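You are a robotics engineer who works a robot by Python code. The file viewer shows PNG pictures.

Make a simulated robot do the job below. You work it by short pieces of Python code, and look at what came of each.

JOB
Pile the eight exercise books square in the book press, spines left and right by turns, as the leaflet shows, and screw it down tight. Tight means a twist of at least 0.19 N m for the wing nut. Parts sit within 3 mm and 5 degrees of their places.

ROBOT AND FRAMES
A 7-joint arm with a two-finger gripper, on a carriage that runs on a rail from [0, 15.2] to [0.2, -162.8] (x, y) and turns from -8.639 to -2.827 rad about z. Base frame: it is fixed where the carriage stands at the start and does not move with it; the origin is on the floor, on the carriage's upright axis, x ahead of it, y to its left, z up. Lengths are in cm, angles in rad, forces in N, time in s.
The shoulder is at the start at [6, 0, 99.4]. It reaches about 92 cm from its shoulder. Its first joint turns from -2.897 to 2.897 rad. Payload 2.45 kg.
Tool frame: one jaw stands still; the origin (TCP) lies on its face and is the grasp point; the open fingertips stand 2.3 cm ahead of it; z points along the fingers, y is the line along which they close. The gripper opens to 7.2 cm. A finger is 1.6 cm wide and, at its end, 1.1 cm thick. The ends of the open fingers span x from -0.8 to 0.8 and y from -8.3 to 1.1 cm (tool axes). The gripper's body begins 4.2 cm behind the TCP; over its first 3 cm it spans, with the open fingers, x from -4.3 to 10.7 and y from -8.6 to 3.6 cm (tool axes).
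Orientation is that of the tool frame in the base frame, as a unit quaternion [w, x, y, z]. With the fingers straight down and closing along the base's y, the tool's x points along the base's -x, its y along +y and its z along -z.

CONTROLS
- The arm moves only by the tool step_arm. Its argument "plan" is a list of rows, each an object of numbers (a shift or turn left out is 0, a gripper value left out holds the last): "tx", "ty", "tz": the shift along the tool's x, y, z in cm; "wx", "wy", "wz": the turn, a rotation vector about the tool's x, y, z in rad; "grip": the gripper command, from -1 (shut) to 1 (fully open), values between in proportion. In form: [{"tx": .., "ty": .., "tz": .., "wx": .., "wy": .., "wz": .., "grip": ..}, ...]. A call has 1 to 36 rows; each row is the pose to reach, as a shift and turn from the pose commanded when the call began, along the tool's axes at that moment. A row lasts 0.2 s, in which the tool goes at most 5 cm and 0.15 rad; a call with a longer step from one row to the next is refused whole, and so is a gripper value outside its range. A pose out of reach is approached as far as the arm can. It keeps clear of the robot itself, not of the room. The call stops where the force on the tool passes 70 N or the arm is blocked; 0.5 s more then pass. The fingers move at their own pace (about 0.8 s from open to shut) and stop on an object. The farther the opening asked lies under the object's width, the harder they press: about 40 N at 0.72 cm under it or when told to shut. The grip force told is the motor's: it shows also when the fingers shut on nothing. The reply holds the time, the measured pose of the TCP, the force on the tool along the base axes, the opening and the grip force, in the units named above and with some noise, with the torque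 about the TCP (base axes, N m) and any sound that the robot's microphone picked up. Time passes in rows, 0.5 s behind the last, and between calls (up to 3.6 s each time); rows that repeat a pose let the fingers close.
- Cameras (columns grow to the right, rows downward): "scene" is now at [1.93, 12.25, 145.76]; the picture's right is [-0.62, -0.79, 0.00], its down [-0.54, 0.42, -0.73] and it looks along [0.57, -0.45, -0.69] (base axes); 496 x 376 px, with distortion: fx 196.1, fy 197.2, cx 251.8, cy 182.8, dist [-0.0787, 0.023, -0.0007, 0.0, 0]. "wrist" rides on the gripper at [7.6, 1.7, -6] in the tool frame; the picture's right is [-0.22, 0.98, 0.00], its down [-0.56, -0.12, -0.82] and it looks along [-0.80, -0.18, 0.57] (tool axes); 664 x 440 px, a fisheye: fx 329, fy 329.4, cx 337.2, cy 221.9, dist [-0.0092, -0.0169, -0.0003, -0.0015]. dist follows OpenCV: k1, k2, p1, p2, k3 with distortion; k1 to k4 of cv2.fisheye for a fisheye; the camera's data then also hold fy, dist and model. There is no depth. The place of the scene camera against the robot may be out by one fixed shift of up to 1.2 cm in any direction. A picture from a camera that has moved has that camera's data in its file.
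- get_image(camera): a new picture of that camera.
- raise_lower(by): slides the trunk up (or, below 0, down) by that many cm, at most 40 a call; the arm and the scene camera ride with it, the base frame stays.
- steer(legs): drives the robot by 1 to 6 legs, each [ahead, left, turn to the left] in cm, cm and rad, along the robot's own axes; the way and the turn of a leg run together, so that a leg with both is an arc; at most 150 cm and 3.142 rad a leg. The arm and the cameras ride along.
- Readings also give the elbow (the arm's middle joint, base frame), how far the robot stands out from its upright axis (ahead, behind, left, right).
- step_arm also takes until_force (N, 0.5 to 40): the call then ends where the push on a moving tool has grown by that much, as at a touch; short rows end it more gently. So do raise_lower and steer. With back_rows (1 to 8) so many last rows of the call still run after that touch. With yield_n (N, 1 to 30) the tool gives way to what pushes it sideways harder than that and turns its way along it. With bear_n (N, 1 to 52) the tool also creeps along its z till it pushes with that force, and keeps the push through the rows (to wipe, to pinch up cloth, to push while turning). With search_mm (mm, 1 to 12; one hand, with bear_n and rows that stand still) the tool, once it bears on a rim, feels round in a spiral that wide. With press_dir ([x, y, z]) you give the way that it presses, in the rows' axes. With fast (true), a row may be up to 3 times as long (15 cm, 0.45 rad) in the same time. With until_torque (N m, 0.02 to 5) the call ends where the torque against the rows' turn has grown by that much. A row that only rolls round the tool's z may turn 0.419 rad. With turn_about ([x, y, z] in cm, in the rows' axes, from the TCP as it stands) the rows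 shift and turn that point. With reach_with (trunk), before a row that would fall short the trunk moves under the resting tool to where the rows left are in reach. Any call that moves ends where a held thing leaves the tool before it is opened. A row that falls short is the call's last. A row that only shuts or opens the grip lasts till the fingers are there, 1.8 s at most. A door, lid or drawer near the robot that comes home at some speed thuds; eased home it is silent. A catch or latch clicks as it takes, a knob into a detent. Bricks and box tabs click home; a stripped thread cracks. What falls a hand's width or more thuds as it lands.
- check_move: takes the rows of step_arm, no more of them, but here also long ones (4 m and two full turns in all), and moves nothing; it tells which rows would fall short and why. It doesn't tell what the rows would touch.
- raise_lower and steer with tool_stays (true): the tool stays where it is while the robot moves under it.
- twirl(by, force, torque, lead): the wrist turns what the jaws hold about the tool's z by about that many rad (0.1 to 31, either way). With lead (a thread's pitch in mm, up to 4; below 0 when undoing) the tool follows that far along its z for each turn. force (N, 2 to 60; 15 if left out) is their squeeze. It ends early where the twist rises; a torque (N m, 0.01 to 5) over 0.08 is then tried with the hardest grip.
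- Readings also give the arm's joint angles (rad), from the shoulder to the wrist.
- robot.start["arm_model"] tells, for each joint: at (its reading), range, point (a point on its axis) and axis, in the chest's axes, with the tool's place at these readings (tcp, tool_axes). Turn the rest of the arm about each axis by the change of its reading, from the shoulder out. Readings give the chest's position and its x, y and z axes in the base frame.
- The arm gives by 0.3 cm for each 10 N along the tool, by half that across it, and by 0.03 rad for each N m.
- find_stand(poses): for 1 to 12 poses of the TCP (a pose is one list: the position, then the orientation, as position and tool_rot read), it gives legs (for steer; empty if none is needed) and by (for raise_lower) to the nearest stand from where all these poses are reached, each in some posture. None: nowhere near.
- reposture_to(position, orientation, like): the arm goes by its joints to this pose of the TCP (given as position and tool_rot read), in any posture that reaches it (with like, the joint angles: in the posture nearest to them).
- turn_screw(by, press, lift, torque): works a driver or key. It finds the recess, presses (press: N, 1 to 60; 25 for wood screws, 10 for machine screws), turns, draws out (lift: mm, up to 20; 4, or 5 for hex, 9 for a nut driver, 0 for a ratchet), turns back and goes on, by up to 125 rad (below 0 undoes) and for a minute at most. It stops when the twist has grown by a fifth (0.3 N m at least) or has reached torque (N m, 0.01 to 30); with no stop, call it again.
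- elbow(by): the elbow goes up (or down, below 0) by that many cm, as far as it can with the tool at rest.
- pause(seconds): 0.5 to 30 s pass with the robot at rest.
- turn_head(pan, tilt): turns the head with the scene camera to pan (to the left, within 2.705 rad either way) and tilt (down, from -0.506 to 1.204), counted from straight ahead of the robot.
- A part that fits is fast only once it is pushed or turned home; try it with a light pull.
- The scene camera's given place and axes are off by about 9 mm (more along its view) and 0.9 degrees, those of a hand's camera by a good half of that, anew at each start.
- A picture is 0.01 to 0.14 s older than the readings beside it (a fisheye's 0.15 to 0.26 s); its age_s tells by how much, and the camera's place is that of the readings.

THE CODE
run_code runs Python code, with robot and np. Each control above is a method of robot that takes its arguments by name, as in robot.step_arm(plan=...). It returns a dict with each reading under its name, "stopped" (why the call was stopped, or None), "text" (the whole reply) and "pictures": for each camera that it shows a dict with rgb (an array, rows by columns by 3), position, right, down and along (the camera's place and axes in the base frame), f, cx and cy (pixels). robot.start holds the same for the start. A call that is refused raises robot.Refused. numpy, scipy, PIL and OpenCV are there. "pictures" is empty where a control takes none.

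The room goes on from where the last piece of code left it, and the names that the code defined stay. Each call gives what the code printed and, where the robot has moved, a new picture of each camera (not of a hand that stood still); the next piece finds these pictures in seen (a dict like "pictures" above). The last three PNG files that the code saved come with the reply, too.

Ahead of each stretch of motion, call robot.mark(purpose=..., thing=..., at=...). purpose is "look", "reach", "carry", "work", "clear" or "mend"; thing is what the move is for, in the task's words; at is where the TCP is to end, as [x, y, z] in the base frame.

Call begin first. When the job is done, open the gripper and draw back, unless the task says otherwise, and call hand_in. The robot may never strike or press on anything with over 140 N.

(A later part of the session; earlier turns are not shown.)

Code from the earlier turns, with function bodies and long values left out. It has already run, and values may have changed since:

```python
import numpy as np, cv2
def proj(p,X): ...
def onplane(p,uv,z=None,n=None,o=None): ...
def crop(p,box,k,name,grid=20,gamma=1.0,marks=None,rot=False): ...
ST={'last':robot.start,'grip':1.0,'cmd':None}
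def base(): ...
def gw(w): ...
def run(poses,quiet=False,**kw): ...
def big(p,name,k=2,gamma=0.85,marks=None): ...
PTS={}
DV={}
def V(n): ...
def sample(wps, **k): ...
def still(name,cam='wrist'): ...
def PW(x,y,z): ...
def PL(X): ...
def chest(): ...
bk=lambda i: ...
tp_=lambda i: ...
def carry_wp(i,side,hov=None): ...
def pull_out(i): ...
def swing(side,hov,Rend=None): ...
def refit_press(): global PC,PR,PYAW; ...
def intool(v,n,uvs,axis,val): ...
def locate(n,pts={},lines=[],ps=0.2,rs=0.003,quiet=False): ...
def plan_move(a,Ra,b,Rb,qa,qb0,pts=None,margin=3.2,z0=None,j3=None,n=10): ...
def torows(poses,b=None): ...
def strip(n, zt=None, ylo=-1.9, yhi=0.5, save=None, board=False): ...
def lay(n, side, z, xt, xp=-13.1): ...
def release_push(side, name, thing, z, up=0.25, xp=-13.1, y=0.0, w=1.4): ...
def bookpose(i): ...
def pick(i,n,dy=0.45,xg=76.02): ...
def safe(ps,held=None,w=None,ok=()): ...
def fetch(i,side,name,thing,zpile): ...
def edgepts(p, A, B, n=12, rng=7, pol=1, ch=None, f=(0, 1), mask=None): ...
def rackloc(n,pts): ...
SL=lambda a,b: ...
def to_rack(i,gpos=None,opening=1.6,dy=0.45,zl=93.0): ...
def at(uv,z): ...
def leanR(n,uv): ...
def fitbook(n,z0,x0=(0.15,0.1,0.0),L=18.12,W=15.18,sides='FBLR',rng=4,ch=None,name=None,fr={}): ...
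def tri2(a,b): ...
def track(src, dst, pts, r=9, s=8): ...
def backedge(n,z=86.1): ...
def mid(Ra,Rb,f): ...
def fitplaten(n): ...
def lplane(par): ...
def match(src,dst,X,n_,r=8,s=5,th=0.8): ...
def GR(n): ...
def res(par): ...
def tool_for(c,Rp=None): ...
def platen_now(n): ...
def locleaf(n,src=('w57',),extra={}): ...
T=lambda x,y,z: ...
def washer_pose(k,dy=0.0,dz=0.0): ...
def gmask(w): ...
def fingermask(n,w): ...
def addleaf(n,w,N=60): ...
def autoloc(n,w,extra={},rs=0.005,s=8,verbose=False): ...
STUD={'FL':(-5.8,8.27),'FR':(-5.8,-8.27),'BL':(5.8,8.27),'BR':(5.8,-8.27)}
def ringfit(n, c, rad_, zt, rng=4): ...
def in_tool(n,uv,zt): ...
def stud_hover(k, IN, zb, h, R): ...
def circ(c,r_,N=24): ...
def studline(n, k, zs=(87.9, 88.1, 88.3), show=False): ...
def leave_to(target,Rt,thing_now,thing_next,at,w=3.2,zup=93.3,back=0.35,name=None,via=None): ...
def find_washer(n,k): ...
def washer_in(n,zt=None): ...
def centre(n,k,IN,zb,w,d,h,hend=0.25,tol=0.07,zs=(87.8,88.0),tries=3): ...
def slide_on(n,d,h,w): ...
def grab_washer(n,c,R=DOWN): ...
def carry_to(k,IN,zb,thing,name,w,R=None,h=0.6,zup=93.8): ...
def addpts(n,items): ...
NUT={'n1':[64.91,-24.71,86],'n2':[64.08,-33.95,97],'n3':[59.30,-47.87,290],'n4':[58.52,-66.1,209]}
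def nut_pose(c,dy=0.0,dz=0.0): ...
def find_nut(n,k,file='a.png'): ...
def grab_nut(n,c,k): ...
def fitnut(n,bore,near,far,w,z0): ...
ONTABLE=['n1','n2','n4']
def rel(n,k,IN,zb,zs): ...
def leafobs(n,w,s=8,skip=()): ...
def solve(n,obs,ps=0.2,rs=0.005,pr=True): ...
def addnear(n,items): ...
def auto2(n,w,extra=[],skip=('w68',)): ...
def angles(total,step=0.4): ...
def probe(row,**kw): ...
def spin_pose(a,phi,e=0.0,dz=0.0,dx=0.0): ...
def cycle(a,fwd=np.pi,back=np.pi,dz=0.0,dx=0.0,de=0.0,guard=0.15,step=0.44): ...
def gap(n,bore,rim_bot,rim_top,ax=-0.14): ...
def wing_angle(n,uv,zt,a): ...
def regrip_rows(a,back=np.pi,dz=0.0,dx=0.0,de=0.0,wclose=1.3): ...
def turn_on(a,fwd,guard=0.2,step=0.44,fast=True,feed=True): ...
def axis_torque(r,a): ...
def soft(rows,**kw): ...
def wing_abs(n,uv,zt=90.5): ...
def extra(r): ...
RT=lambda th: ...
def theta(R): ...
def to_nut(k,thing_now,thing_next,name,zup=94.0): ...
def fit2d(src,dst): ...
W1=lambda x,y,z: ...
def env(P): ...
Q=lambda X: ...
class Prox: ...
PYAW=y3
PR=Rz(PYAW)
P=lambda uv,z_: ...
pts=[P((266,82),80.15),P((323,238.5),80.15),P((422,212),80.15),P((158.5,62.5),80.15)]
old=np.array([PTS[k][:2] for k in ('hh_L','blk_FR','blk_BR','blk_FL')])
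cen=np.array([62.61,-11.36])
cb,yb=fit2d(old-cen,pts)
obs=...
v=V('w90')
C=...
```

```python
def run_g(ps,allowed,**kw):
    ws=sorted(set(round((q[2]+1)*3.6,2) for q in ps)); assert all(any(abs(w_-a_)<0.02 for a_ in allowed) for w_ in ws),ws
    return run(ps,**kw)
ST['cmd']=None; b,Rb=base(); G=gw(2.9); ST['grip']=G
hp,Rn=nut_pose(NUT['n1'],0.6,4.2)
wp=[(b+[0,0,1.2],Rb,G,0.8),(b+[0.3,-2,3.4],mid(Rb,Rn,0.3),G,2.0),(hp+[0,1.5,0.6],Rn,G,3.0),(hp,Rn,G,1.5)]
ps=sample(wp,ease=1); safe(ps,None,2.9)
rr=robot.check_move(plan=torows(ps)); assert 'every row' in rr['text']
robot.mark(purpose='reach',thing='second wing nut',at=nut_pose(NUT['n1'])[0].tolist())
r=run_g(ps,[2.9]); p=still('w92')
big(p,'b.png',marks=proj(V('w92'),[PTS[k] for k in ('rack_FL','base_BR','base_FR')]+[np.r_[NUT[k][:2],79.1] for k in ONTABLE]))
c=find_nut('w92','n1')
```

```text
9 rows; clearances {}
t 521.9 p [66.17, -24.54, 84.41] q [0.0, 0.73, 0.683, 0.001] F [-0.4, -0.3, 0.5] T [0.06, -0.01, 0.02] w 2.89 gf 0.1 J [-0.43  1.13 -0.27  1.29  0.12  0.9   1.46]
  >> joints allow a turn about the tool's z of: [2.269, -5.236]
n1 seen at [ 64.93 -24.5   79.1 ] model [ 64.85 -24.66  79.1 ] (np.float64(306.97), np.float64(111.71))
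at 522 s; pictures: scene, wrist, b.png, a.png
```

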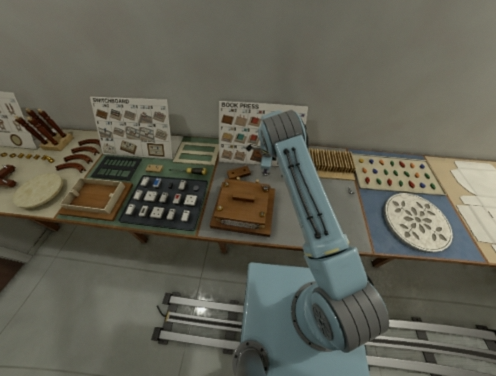

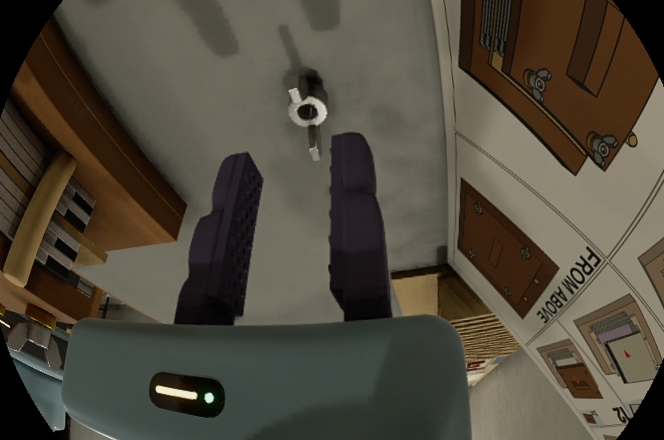

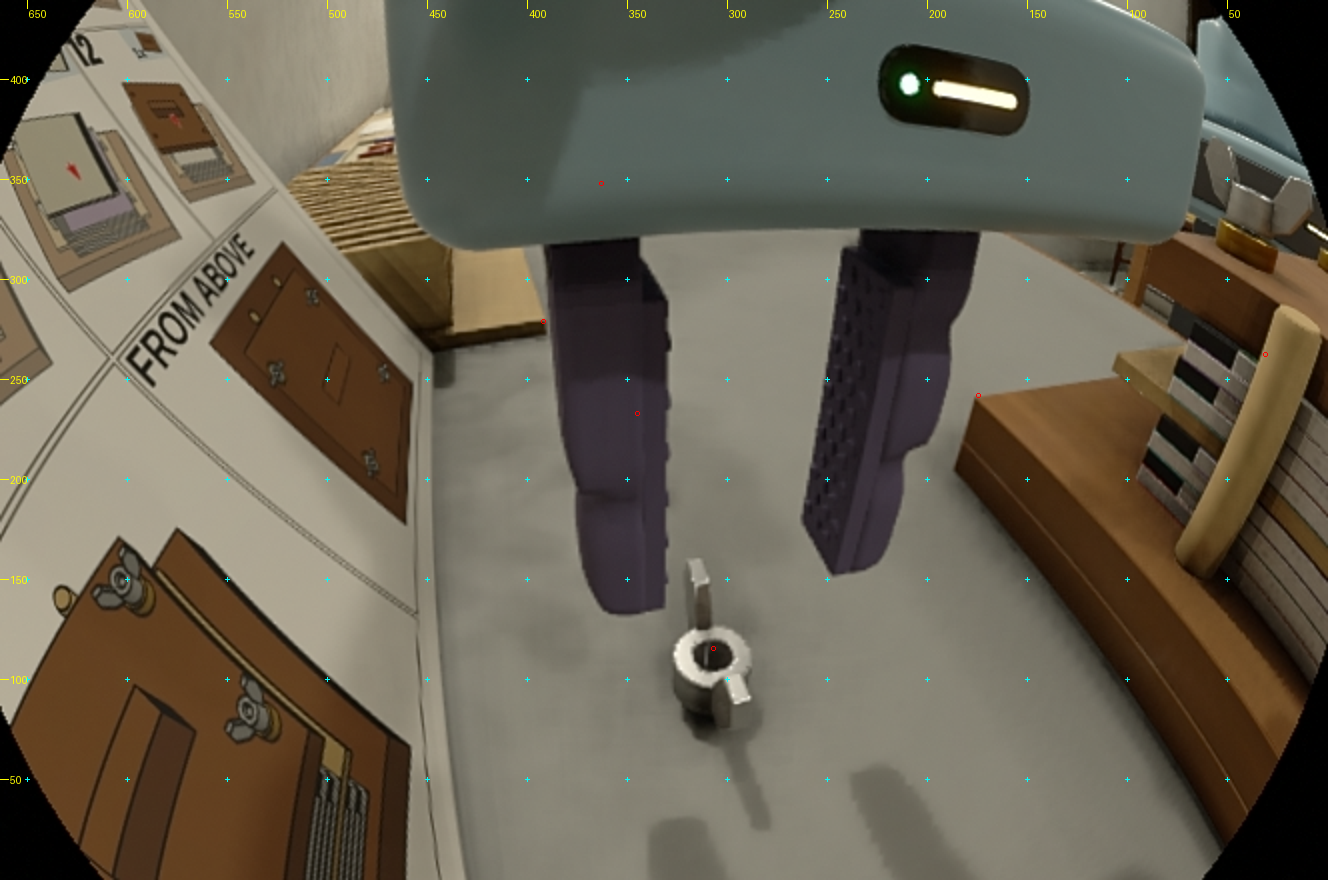

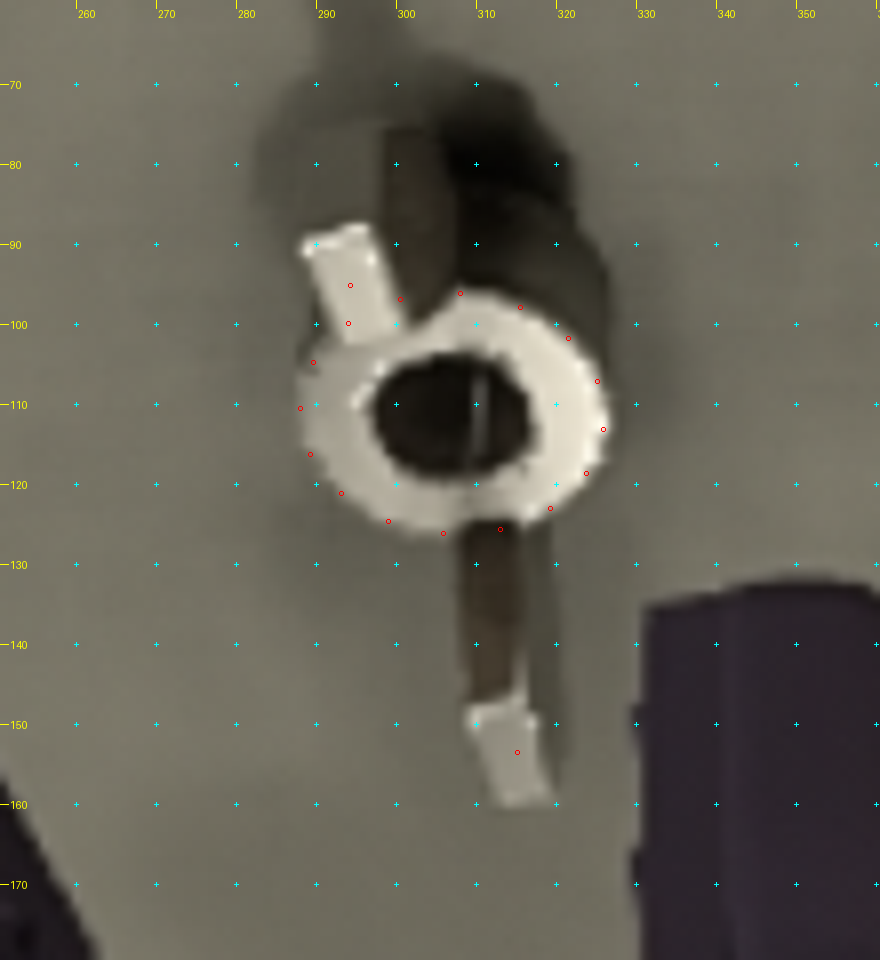

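```python
crop(V('w92'),(0,285,75,380),12,'a.png',grid=5,gamma=0.7,rot=True)
crop(V('w92'),(0,140,120,310),7,'b.png',grid=10,gamma=0.7,rot=True)
```

```text
at 522 s; pictures: a.png, b.png
```

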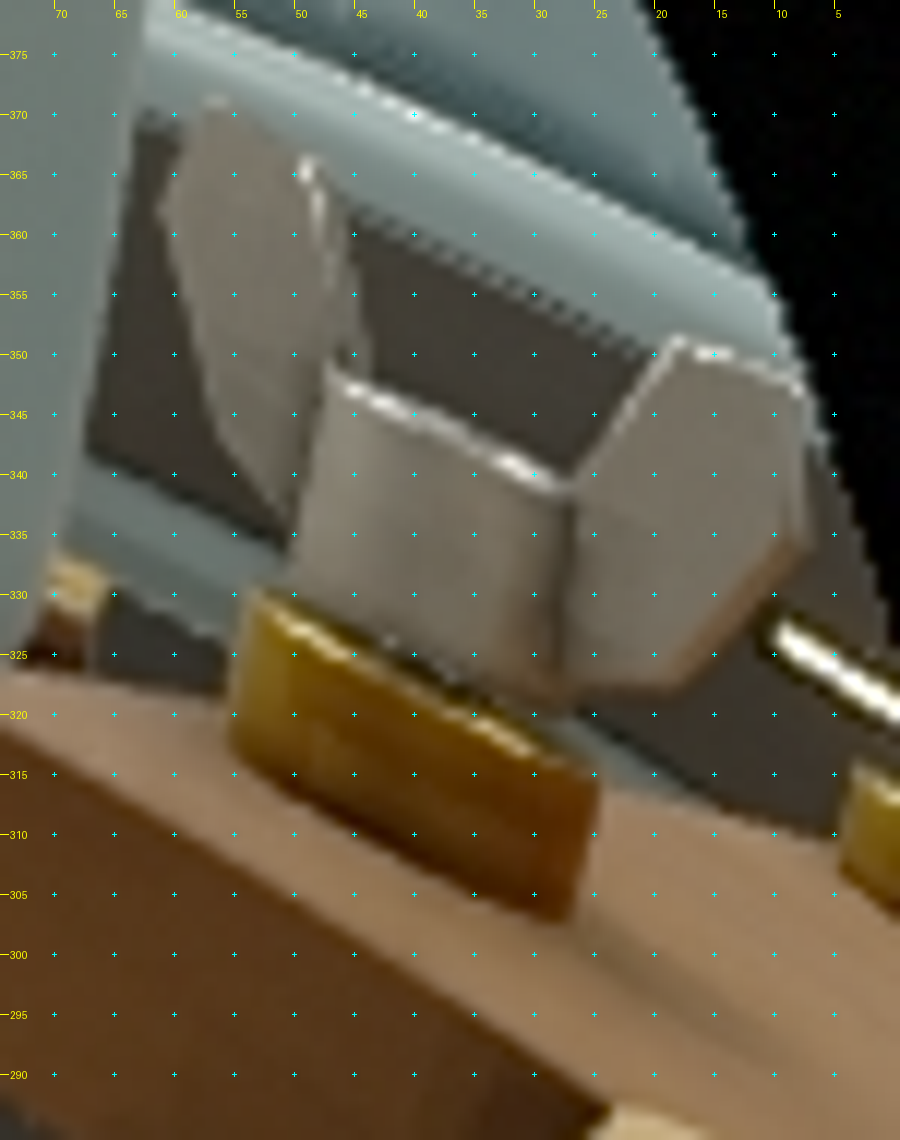

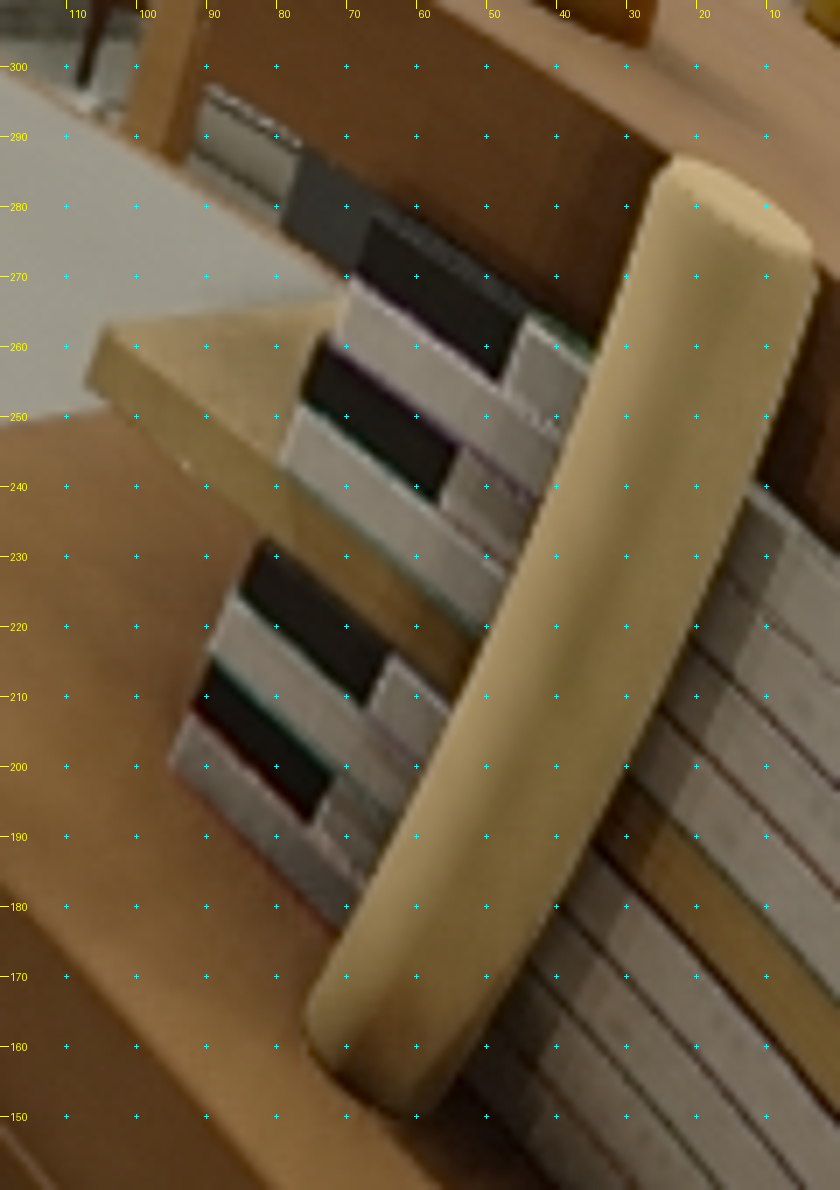

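```python
def wing_dir(n,a,b,frame=None,zt=90.5):
    A=onplane(V(n),np.array(a,float),z=zt).reshape(3); Bq=onplane(V(n),np.array(b,float),z=zt).reshape(3); d=Bq-A
    return round(np.degrees(np.arctan2(d[1],d[0])-frame)%180,1),np.linalg.norm(d).round(2)
print('after',wing_dir('w89',(45.7,118.5),(80,111.3),PYAW))
print('before: -92.7 mod 180 =',-92.7%180)
crop(V('w89'),(30,60,110,130),12,'a.png',grid=5,gamma=0.8)
```

```text
after (np.float64(90.1), np.float64(3.1))
before: -92.7 mod 180 = 87.3
at 522 s; pictures: a.png
```

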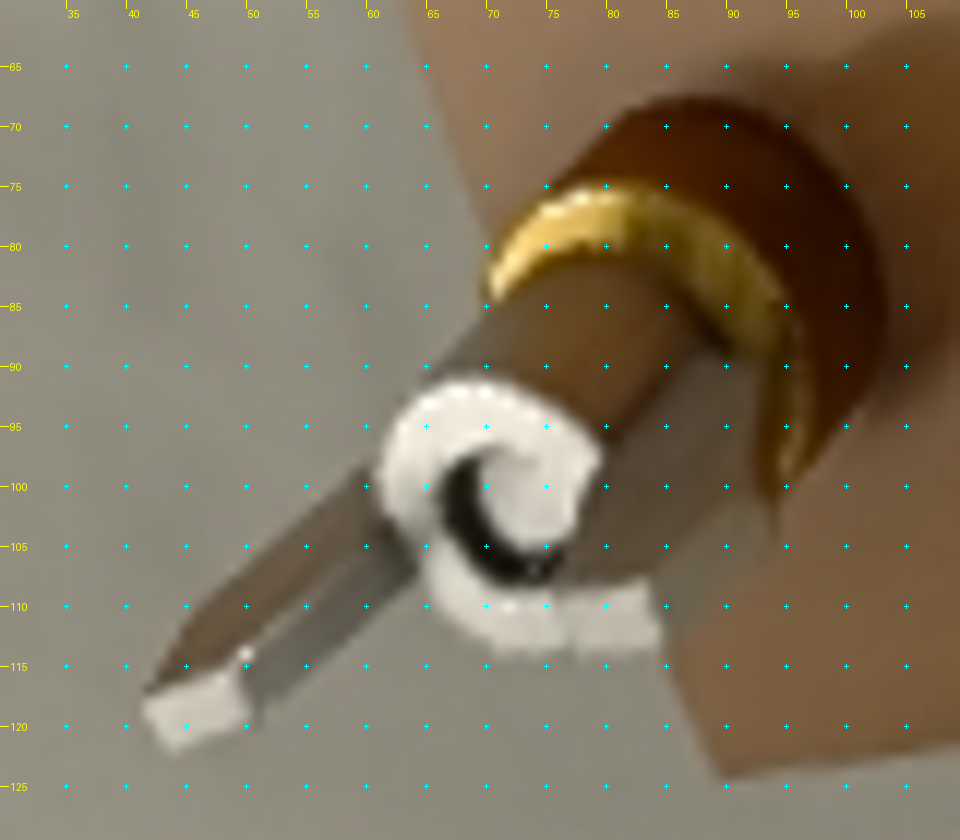

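```python
assert abs(ST['grip']-gw(2.9))<1e-6
r=grab_nut('w92',c,'n1')
v=V('w92g'); crop(v,(260,110,360,250),8,'a.png',grid=5,gamma=0.6)
```

```text
t 525.0 p [65.89, -24.8, 80.51] q [0.0, 0.733, 0.681, 0.0] F [0.0, 1.1, 0.5] T [0.0, 0.0, 0.01] w 1.54 gf 40.1 J [-0.43  1.2  -0.26  1.28  0.16  0.83  1.48]
  >> mean force: [0.02, 0.16, 0.21]
  >> joints allow a turn about the tool's z of: [2.269, -5.236]
[ 65.78  -24.764  80.423] [65.89, -24.8, 80.51]
at 526 s; pictures: scene, wrist, a.png
```

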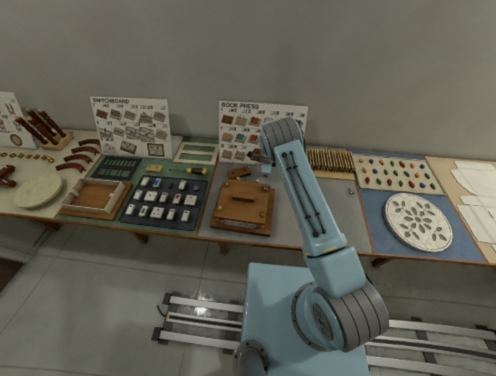

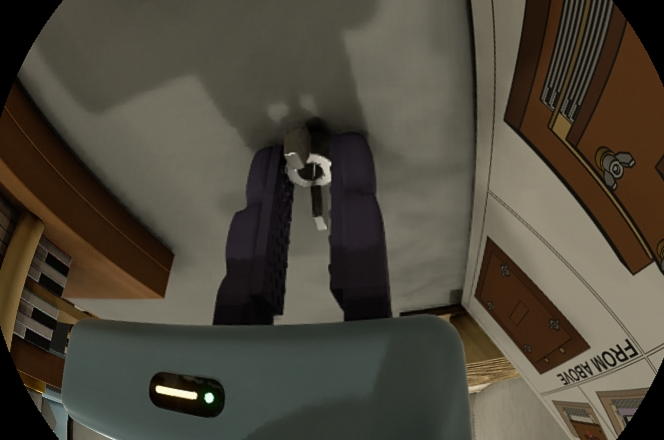

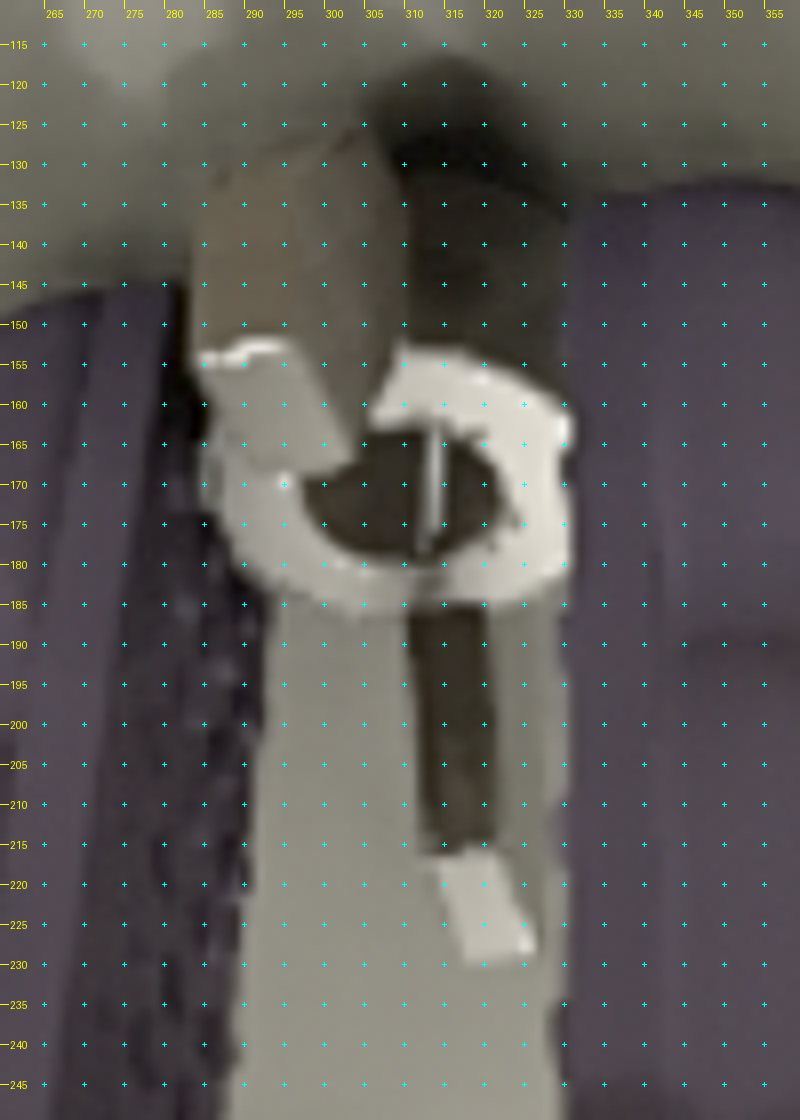

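```python
NIN=fitnut('w92g',(309.8,171.2),(293.5,160.7),(319.8,222.8),1.54,1.37)
ONTABLE.remove('n1')
HUB=1.07
def carry_nut(k,thing,name,th=-np.pi/2,zup=94.6,h=0.55):
    ST['cmd']=None; b,Rb=base(); t0=theta(Rb); R=RT(th); hv=stud_hover(k,NIN,NIN[2]+HUB,h,R); Lb=PL(b); L=PL(hv)
    # first point over the press's rim
    fs=np.linspace(0,1,50); Ls=Lb+fs[:,None]*(L-Lb); out=(np.abs(Ls[:,1])>14.5)|(Ls[:,0]>15.5); f=max(fs[out].max(),0.15) if out.any() else 0.15
    m=b+(hv-b)*f; m[2]=zup-1.0
    dirn=(hv-m); dirn[2]=0; dn=np.linalg.norm(dirn); m2=hv-dirn/dn*min(2.0,dn*0.4); m2[2]=zup
    ft=min(0.6,f*0.9+0.05)
    wp=[(b+[0,0,3.5],Rb,-1.0,1.6),(m,RT(t0+ft*(th-t0)),-1.0,4.0),(m2,R,-1.0,3.5),(hv+[0,0,0.5],R,-1.0,1.0),(hv,R,-1.0,0.5)]
    ps=sample(wp,w=0.22,ease=1); safe(ps[1:-4],NUTP(),1.56)
    rr=robot.check_move(plan=torows(ps[:36])); assert 'every row' in rr['text'],rr['text']
    robot.mark(purpose='carry',thing=thing,at=(hv-[0,0,1.0]).tolist())
    r=run_g(ps,[0.0],fast=True); print(extra(r)); return still(name)
def NUTP(): return np.array([[NIN[0]+x_,NIN[1],NIN[2]+z_] for x_,z_ in ((0,1.1),(0.8,1.1),(-0.8,1.1),(2.05,-0.4),(-2.05,-0.4))])
assert ST['grip']==-1.0
p=carry_nut('FL','second wing nut','w93')
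def pressmarks(n): return proj(V(n),np.array([PTS[k] for k in ('tFL','tFR','tBL','tBR','base_BR','base_BL','base_FR','base_FL')]+[PW(a_*9.1-0.1,b_*9.77+0.05,87.55) for a_ in(-1,1) for b_ in(-1,1)]))
big(p,'a.png',marks=pressmarks('w93'))
```

```text
nut in hand [ 0.121 -0.751  1.41   0.015  0.003] res [-0.4  0.8 -0.  -0.4  0.  -0.2  0.6  0.5  0.3]
17 rows; clearances {('fing', 'handle'): (1.71, 12), ('held', 'handle'): (1.59, 13)}
t 530.2 p [37.23, -7.27, 92.3] q [-0.002, -0.687, 0.726, -0.002] F [-0.4, 0.2, -0.8] T [0.0, 0.02, 0.0] w 1.54 gf 39.7 J [-0.54  0.75  0.41  1.97 -0.73  0.63 -0.32]
  >> joints allow a turn about the tool's z of: [5.934, -2.967]
{}
at 531 s; pictures: scene, wrist, a.png
```

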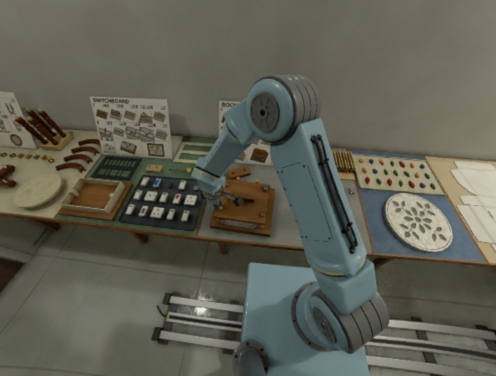

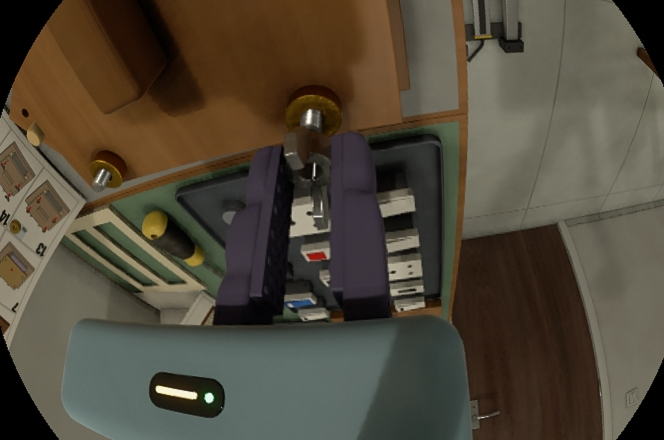

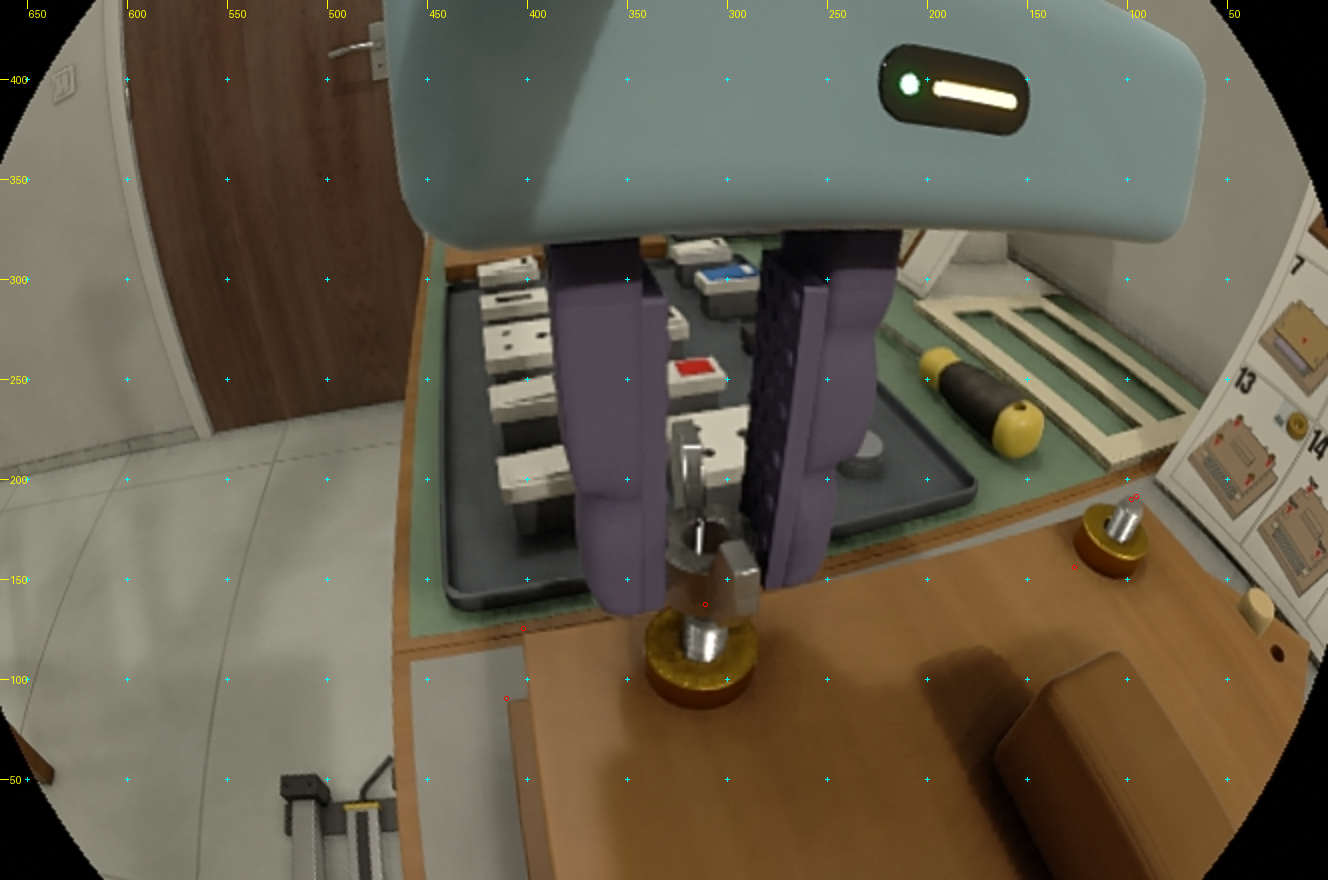

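```python
import inspect
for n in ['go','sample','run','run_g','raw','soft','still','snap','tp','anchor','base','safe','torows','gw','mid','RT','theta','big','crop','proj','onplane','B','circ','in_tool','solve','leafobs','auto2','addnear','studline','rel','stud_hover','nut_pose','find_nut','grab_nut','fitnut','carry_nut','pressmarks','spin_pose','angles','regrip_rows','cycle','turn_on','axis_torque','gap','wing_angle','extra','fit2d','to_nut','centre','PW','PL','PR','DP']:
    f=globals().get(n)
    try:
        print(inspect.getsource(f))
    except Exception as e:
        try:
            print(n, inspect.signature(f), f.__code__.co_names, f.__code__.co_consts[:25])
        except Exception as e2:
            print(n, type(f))
```

```text
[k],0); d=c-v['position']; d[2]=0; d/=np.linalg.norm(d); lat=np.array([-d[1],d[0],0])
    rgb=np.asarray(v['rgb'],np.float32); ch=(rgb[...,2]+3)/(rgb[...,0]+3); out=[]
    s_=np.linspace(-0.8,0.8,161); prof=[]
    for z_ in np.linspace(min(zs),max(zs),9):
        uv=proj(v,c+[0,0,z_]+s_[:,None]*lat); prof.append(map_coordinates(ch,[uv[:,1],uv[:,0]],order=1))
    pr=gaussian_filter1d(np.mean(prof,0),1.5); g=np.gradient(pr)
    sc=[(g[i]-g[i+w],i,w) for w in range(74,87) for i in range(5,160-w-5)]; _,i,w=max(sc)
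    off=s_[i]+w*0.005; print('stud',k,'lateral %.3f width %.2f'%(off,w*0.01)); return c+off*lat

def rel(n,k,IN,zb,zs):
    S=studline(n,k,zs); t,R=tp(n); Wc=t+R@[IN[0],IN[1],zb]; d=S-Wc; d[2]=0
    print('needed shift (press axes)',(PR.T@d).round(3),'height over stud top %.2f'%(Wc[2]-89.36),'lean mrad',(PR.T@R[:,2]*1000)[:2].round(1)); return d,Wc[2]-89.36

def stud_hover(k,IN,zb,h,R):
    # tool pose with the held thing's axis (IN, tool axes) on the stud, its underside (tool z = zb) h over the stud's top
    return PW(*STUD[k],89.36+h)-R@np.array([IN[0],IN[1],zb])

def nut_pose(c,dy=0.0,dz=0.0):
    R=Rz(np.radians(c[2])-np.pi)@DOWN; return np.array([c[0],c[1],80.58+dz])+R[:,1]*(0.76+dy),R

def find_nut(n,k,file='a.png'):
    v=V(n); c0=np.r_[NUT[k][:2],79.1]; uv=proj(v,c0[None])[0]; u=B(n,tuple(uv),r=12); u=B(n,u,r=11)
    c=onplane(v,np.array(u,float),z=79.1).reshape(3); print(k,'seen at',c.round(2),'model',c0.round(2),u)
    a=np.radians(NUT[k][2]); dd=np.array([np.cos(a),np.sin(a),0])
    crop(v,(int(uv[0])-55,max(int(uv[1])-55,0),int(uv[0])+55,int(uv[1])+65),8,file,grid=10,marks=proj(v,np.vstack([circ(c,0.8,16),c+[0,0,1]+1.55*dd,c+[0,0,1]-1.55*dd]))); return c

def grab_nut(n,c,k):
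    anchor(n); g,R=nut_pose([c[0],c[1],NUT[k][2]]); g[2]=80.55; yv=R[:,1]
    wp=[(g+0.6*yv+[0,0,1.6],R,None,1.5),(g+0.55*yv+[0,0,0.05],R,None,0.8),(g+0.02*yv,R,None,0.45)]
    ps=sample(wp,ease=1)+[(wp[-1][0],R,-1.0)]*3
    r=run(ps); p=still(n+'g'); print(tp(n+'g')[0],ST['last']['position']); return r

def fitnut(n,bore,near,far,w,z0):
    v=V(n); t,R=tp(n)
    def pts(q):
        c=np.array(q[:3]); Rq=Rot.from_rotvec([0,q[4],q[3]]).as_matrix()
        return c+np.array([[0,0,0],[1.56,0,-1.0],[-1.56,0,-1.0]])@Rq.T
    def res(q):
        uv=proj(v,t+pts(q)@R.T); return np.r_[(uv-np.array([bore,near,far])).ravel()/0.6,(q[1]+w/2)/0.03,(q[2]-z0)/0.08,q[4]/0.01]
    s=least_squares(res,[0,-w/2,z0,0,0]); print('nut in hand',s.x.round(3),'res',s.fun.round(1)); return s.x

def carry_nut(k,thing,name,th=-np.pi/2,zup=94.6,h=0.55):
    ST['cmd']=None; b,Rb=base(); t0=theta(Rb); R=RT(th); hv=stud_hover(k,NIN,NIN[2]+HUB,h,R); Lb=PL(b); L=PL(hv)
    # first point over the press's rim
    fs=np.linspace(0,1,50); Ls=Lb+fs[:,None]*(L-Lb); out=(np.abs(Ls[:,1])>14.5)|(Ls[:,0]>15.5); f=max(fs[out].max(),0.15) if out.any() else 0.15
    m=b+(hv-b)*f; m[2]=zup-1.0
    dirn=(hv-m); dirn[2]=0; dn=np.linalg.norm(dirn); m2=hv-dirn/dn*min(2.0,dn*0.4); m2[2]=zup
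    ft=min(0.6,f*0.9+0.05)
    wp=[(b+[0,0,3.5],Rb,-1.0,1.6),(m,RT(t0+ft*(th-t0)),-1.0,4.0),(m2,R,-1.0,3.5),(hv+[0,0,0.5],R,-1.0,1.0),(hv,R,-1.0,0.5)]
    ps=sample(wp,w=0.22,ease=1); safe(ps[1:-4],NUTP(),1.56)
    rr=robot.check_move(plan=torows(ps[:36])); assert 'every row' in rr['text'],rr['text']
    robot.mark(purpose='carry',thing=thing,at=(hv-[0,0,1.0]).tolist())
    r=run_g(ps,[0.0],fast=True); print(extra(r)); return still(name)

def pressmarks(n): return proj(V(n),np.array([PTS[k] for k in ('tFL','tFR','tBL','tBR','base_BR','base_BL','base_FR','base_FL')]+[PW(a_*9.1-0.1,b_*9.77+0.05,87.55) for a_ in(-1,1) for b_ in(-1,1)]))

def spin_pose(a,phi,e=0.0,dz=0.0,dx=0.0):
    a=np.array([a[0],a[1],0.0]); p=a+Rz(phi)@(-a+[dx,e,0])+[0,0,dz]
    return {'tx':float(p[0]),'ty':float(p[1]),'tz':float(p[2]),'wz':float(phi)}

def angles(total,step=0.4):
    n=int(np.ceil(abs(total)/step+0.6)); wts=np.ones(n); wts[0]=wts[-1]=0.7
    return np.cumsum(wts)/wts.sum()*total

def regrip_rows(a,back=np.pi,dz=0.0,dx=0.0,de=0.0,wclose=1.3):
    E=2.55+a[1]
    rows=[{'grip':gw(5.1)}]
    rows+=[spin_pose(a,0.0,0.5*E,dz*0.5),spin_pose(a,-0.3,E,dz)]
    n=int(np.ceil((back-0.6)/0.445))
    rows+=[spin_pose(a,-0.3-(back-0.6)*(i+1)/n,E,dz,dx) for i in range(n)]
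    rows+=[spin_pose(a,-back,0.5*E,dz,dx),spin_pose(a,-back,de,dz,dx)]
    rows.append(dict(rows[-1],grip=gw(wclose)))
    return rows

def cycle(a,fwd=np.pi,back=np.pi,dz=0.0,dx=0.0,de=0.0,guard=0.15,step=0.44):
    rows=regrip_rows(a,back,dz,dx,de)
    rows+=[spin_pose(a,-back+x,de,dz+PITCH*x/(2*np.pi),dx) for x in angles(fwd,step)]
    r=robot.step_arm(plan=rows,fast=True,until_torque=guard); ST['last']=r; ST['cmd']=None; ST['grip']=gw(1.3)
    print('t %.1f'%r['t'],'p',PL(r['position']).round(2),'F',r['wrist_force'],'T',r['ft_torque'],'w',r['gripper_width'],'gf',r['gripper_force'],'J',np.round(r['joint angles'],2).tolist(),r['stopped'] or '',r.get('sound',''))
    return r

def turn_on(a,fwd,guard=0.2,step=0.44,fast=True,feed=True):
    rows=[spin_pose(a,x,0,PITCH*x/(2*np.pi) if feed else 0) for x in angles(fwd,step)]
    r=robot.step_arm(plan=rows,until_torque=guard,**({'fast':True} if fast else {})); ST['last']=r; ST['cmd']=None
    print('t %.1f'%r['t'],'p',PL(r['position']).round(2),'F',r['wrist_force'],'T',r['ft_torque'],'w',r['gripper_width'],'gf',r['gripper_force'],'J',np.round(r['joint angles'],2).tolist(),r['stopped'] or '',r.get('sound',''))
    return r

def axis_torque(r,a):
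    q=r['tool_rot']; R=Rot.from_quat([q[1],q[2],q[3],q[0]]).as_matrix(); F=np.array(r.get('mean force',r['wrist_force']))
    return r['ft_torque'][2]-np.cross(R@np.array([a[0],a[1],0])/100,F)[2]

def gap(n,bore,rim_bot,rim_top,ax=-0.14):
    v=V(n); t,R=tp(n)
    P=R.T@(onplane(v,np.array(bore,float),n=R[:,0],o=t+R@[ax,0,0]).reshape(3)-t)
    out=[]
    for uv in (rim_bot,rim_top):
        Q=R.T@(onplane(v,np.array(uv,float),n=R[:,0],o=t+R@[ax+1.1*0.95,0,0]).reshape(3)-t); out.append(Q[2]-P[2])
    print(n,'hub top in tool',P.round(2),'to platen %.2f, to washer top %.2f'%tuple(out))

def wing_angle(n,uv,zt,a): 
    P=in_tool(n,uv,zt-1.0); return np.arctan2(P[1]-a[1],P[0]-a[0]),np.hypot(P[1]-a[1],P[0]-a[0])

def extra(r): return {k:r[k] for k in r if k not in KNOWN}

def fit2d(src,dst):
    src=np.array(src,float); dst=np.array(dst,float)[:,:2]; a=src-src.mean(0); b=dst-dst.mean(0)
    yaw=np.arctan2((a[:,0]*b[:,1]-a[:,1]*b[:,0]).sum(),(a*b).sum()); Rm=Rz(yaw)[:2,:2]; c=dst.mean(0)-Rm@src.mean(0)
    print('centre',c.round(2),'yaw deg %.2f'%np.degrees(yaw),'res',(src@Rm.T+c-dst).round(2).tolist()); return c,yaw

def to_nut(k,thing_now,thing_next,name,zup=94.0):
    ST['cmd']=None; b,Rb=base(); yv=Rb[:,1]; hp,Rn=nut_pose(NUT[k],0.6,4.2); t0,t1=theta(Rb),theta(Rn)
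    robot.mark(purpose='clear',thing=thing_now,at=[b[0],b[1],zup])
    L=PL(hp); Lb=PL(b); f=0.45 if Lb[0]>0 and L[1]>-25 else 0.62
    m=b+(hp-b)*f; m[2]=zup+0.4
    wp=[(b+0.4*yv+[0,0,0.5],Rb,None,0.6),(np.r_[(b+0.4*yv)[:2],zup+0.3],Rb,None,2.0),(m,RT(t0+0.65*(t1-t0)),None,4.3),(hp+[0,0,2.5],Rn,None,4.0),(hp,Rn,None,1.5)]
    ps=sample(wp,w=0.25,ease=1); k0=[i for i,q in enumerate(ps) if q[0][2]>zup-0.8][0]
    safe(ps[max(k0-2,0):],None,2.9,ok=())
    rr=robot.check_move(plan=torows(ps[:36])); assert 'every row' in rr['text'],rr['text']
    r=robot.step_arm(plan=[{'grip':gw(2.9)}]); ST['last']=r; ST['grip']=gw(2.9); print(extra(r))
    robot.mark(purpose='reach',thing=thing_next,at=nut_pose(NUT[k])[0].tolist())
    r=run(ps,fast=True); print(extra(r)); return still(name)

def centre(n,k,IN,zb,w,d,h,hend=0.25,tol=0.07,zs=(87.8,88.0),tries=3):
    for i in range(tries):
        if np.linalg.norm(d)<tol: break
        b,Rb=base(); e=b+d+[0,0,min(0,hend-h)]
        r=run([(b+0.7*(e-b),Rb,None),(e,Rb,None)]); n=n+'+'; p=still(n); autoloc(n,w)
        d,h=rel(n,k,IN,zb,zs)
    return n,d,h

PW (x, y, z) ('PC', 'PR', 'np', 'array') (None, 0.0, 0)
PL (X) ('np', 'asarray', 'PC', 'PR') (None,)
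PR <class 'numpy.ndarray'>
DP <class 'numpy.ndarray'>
at 531 s; pictures: none, as the robot has not moved
```

```python
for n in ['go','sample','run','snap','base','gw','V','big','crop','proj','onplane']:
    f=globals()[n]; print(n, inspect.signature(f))
v=V('w93')
mk=pressmarks('w93')
print(mk.round(1))
big(v,2,'a.png',marks=mk) if 'marks' in inspect.signature(big).parameters else None
```

```text
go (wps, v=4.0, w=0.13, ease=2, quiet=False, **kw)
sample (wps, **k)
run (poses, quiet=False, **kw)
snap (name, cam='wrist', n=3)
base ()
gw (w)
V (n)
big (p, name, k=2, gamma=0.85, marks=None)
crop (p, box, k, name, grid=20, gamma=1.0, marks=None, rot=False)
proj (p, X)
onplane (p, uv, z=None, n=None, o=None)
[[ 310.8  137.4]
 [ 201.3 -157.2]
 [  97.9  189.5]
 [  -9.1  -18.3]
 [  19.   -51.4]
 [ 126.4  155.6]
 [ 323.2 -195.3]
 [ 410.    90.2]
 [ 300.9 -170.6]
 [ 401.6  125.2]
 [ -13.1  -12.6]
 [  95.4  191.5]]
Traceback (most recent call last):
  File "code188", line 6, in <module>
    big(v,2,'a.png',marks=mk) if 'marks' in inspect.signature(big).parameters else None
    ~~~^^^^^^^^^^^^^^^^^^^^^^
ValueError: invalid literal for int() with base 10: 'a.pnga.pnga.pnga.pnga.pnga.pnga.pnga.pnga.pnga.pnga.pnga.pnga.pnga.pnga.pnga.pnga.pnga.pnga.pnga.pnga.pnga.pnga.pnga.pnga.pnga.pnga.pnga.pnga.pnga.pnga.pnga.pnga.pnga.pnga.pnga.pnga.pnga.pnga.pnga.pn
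at 531 s; pictures: none, as the robot has not moved
```

```python
big(v,'a.png',k=2,marks=mk)
crop(v,(270,80,370,240),6,'b.png',grid=10,marks=mk)
crop(v,(370,60,450,150),10,'c.png',grid=10,marks=mk)
```

```text
at 531 s; pictures: a.png, b.png, c.png
```

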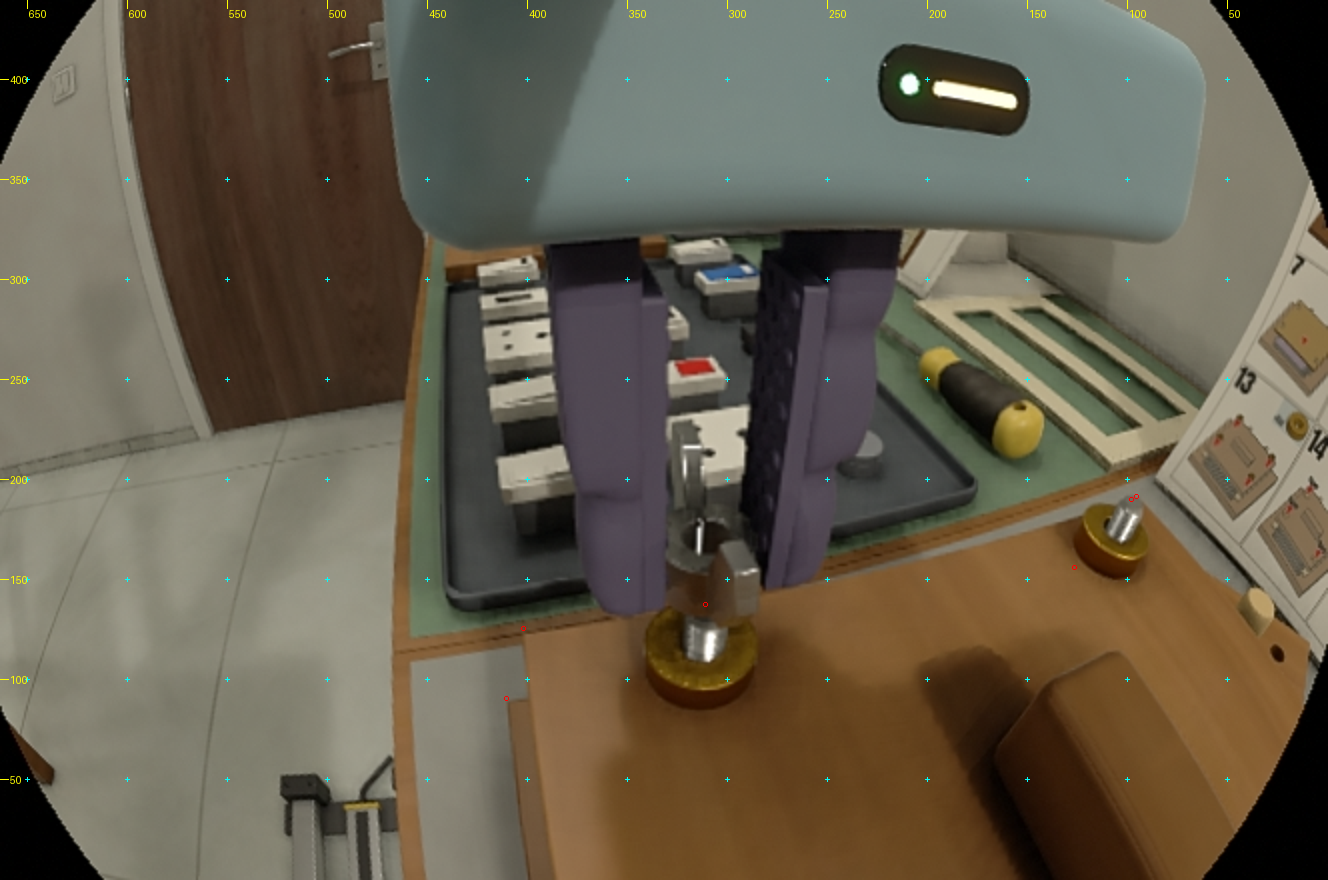

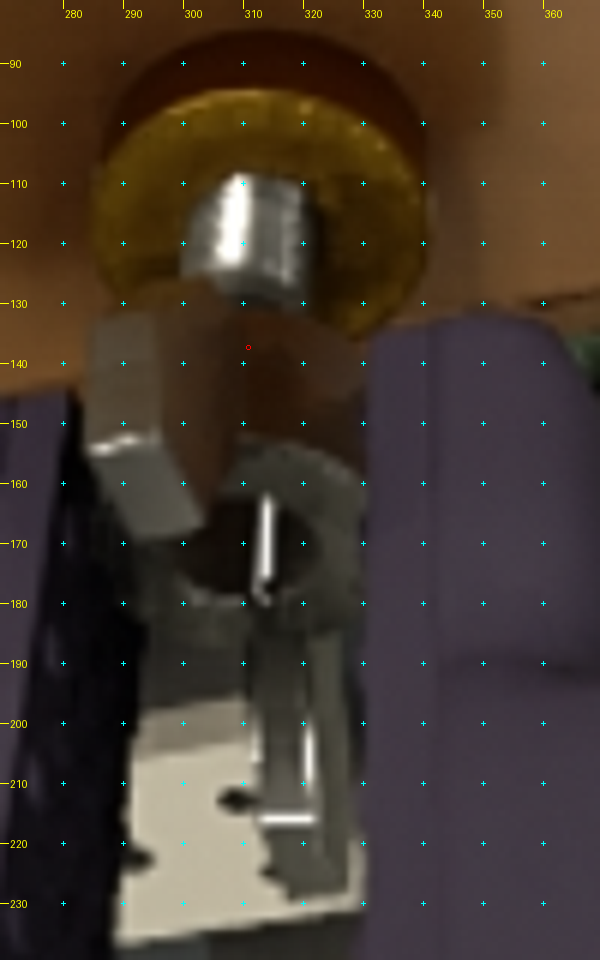

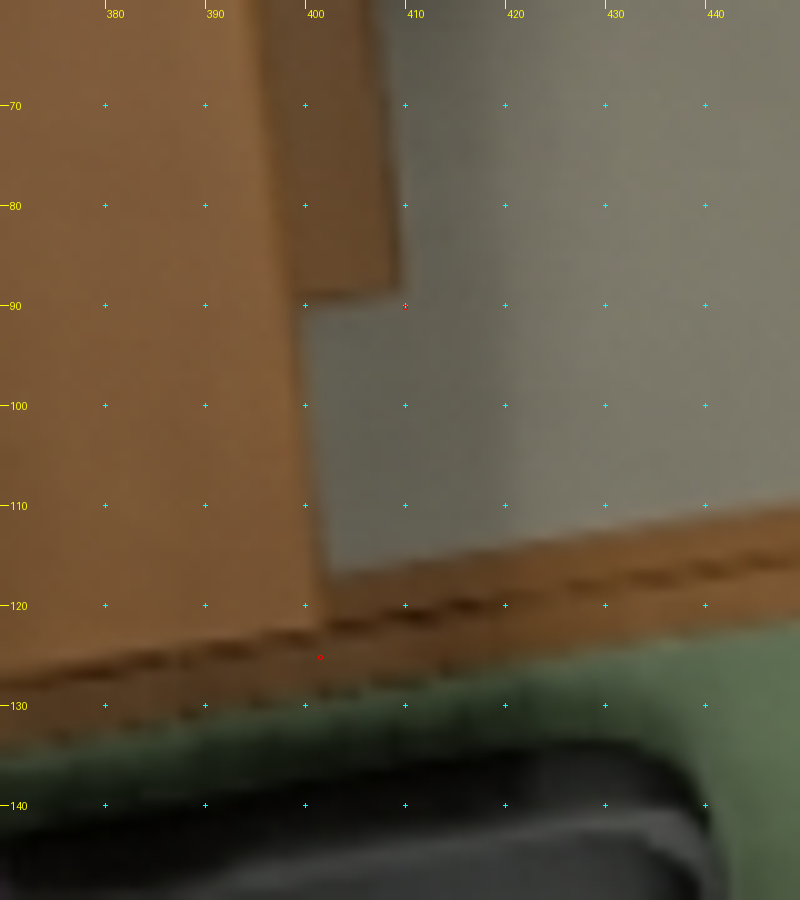

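```python
solve('w93',[(PTS['base_FL'],(410,89.3),0.7),(PTS['tBL'],(98,189),0.9)])
v=V('w93')
c=PW(*STUD['FL'],0)
crop(v,(275,75,355,185),10,'a.png',grid=10,marks=proj(v,np.vstack([circ(c+[0,0,88.25],0.4,16),circ(c+[0,0,88.25],1.1,24),circ(c+[0,0,87.55],1.1,24)])))
crop(v,(75,135,135,205),14,'b.png',grid=10,marks=proj(v,np.vstack([circ(PW(*STUD['BL'],88.25),0.4,12),circ(PW(*STUD['BL'],89.36),0.29,12)])))
d,h=rel('w93','FL',NIN,NIN[2]+HUB,(88.3,88.5))
```

```text
w93 tool press [-6.549  8.594 92.359] shift [0.01 0.02 0.02] [ 1.   0.4 -0.8] far n 0 rms 0.00 near [[0.0, 0.1], [-0.1, -0.1]]
stud FL lateral -0.045 width 0.83
needed shift (press axes) [ 0.028 -0.201  0.   ] height over stud top 0.52 lean mrad [ 5.2 -5.8]
at 531 s; pictures: a.png, b.png
```

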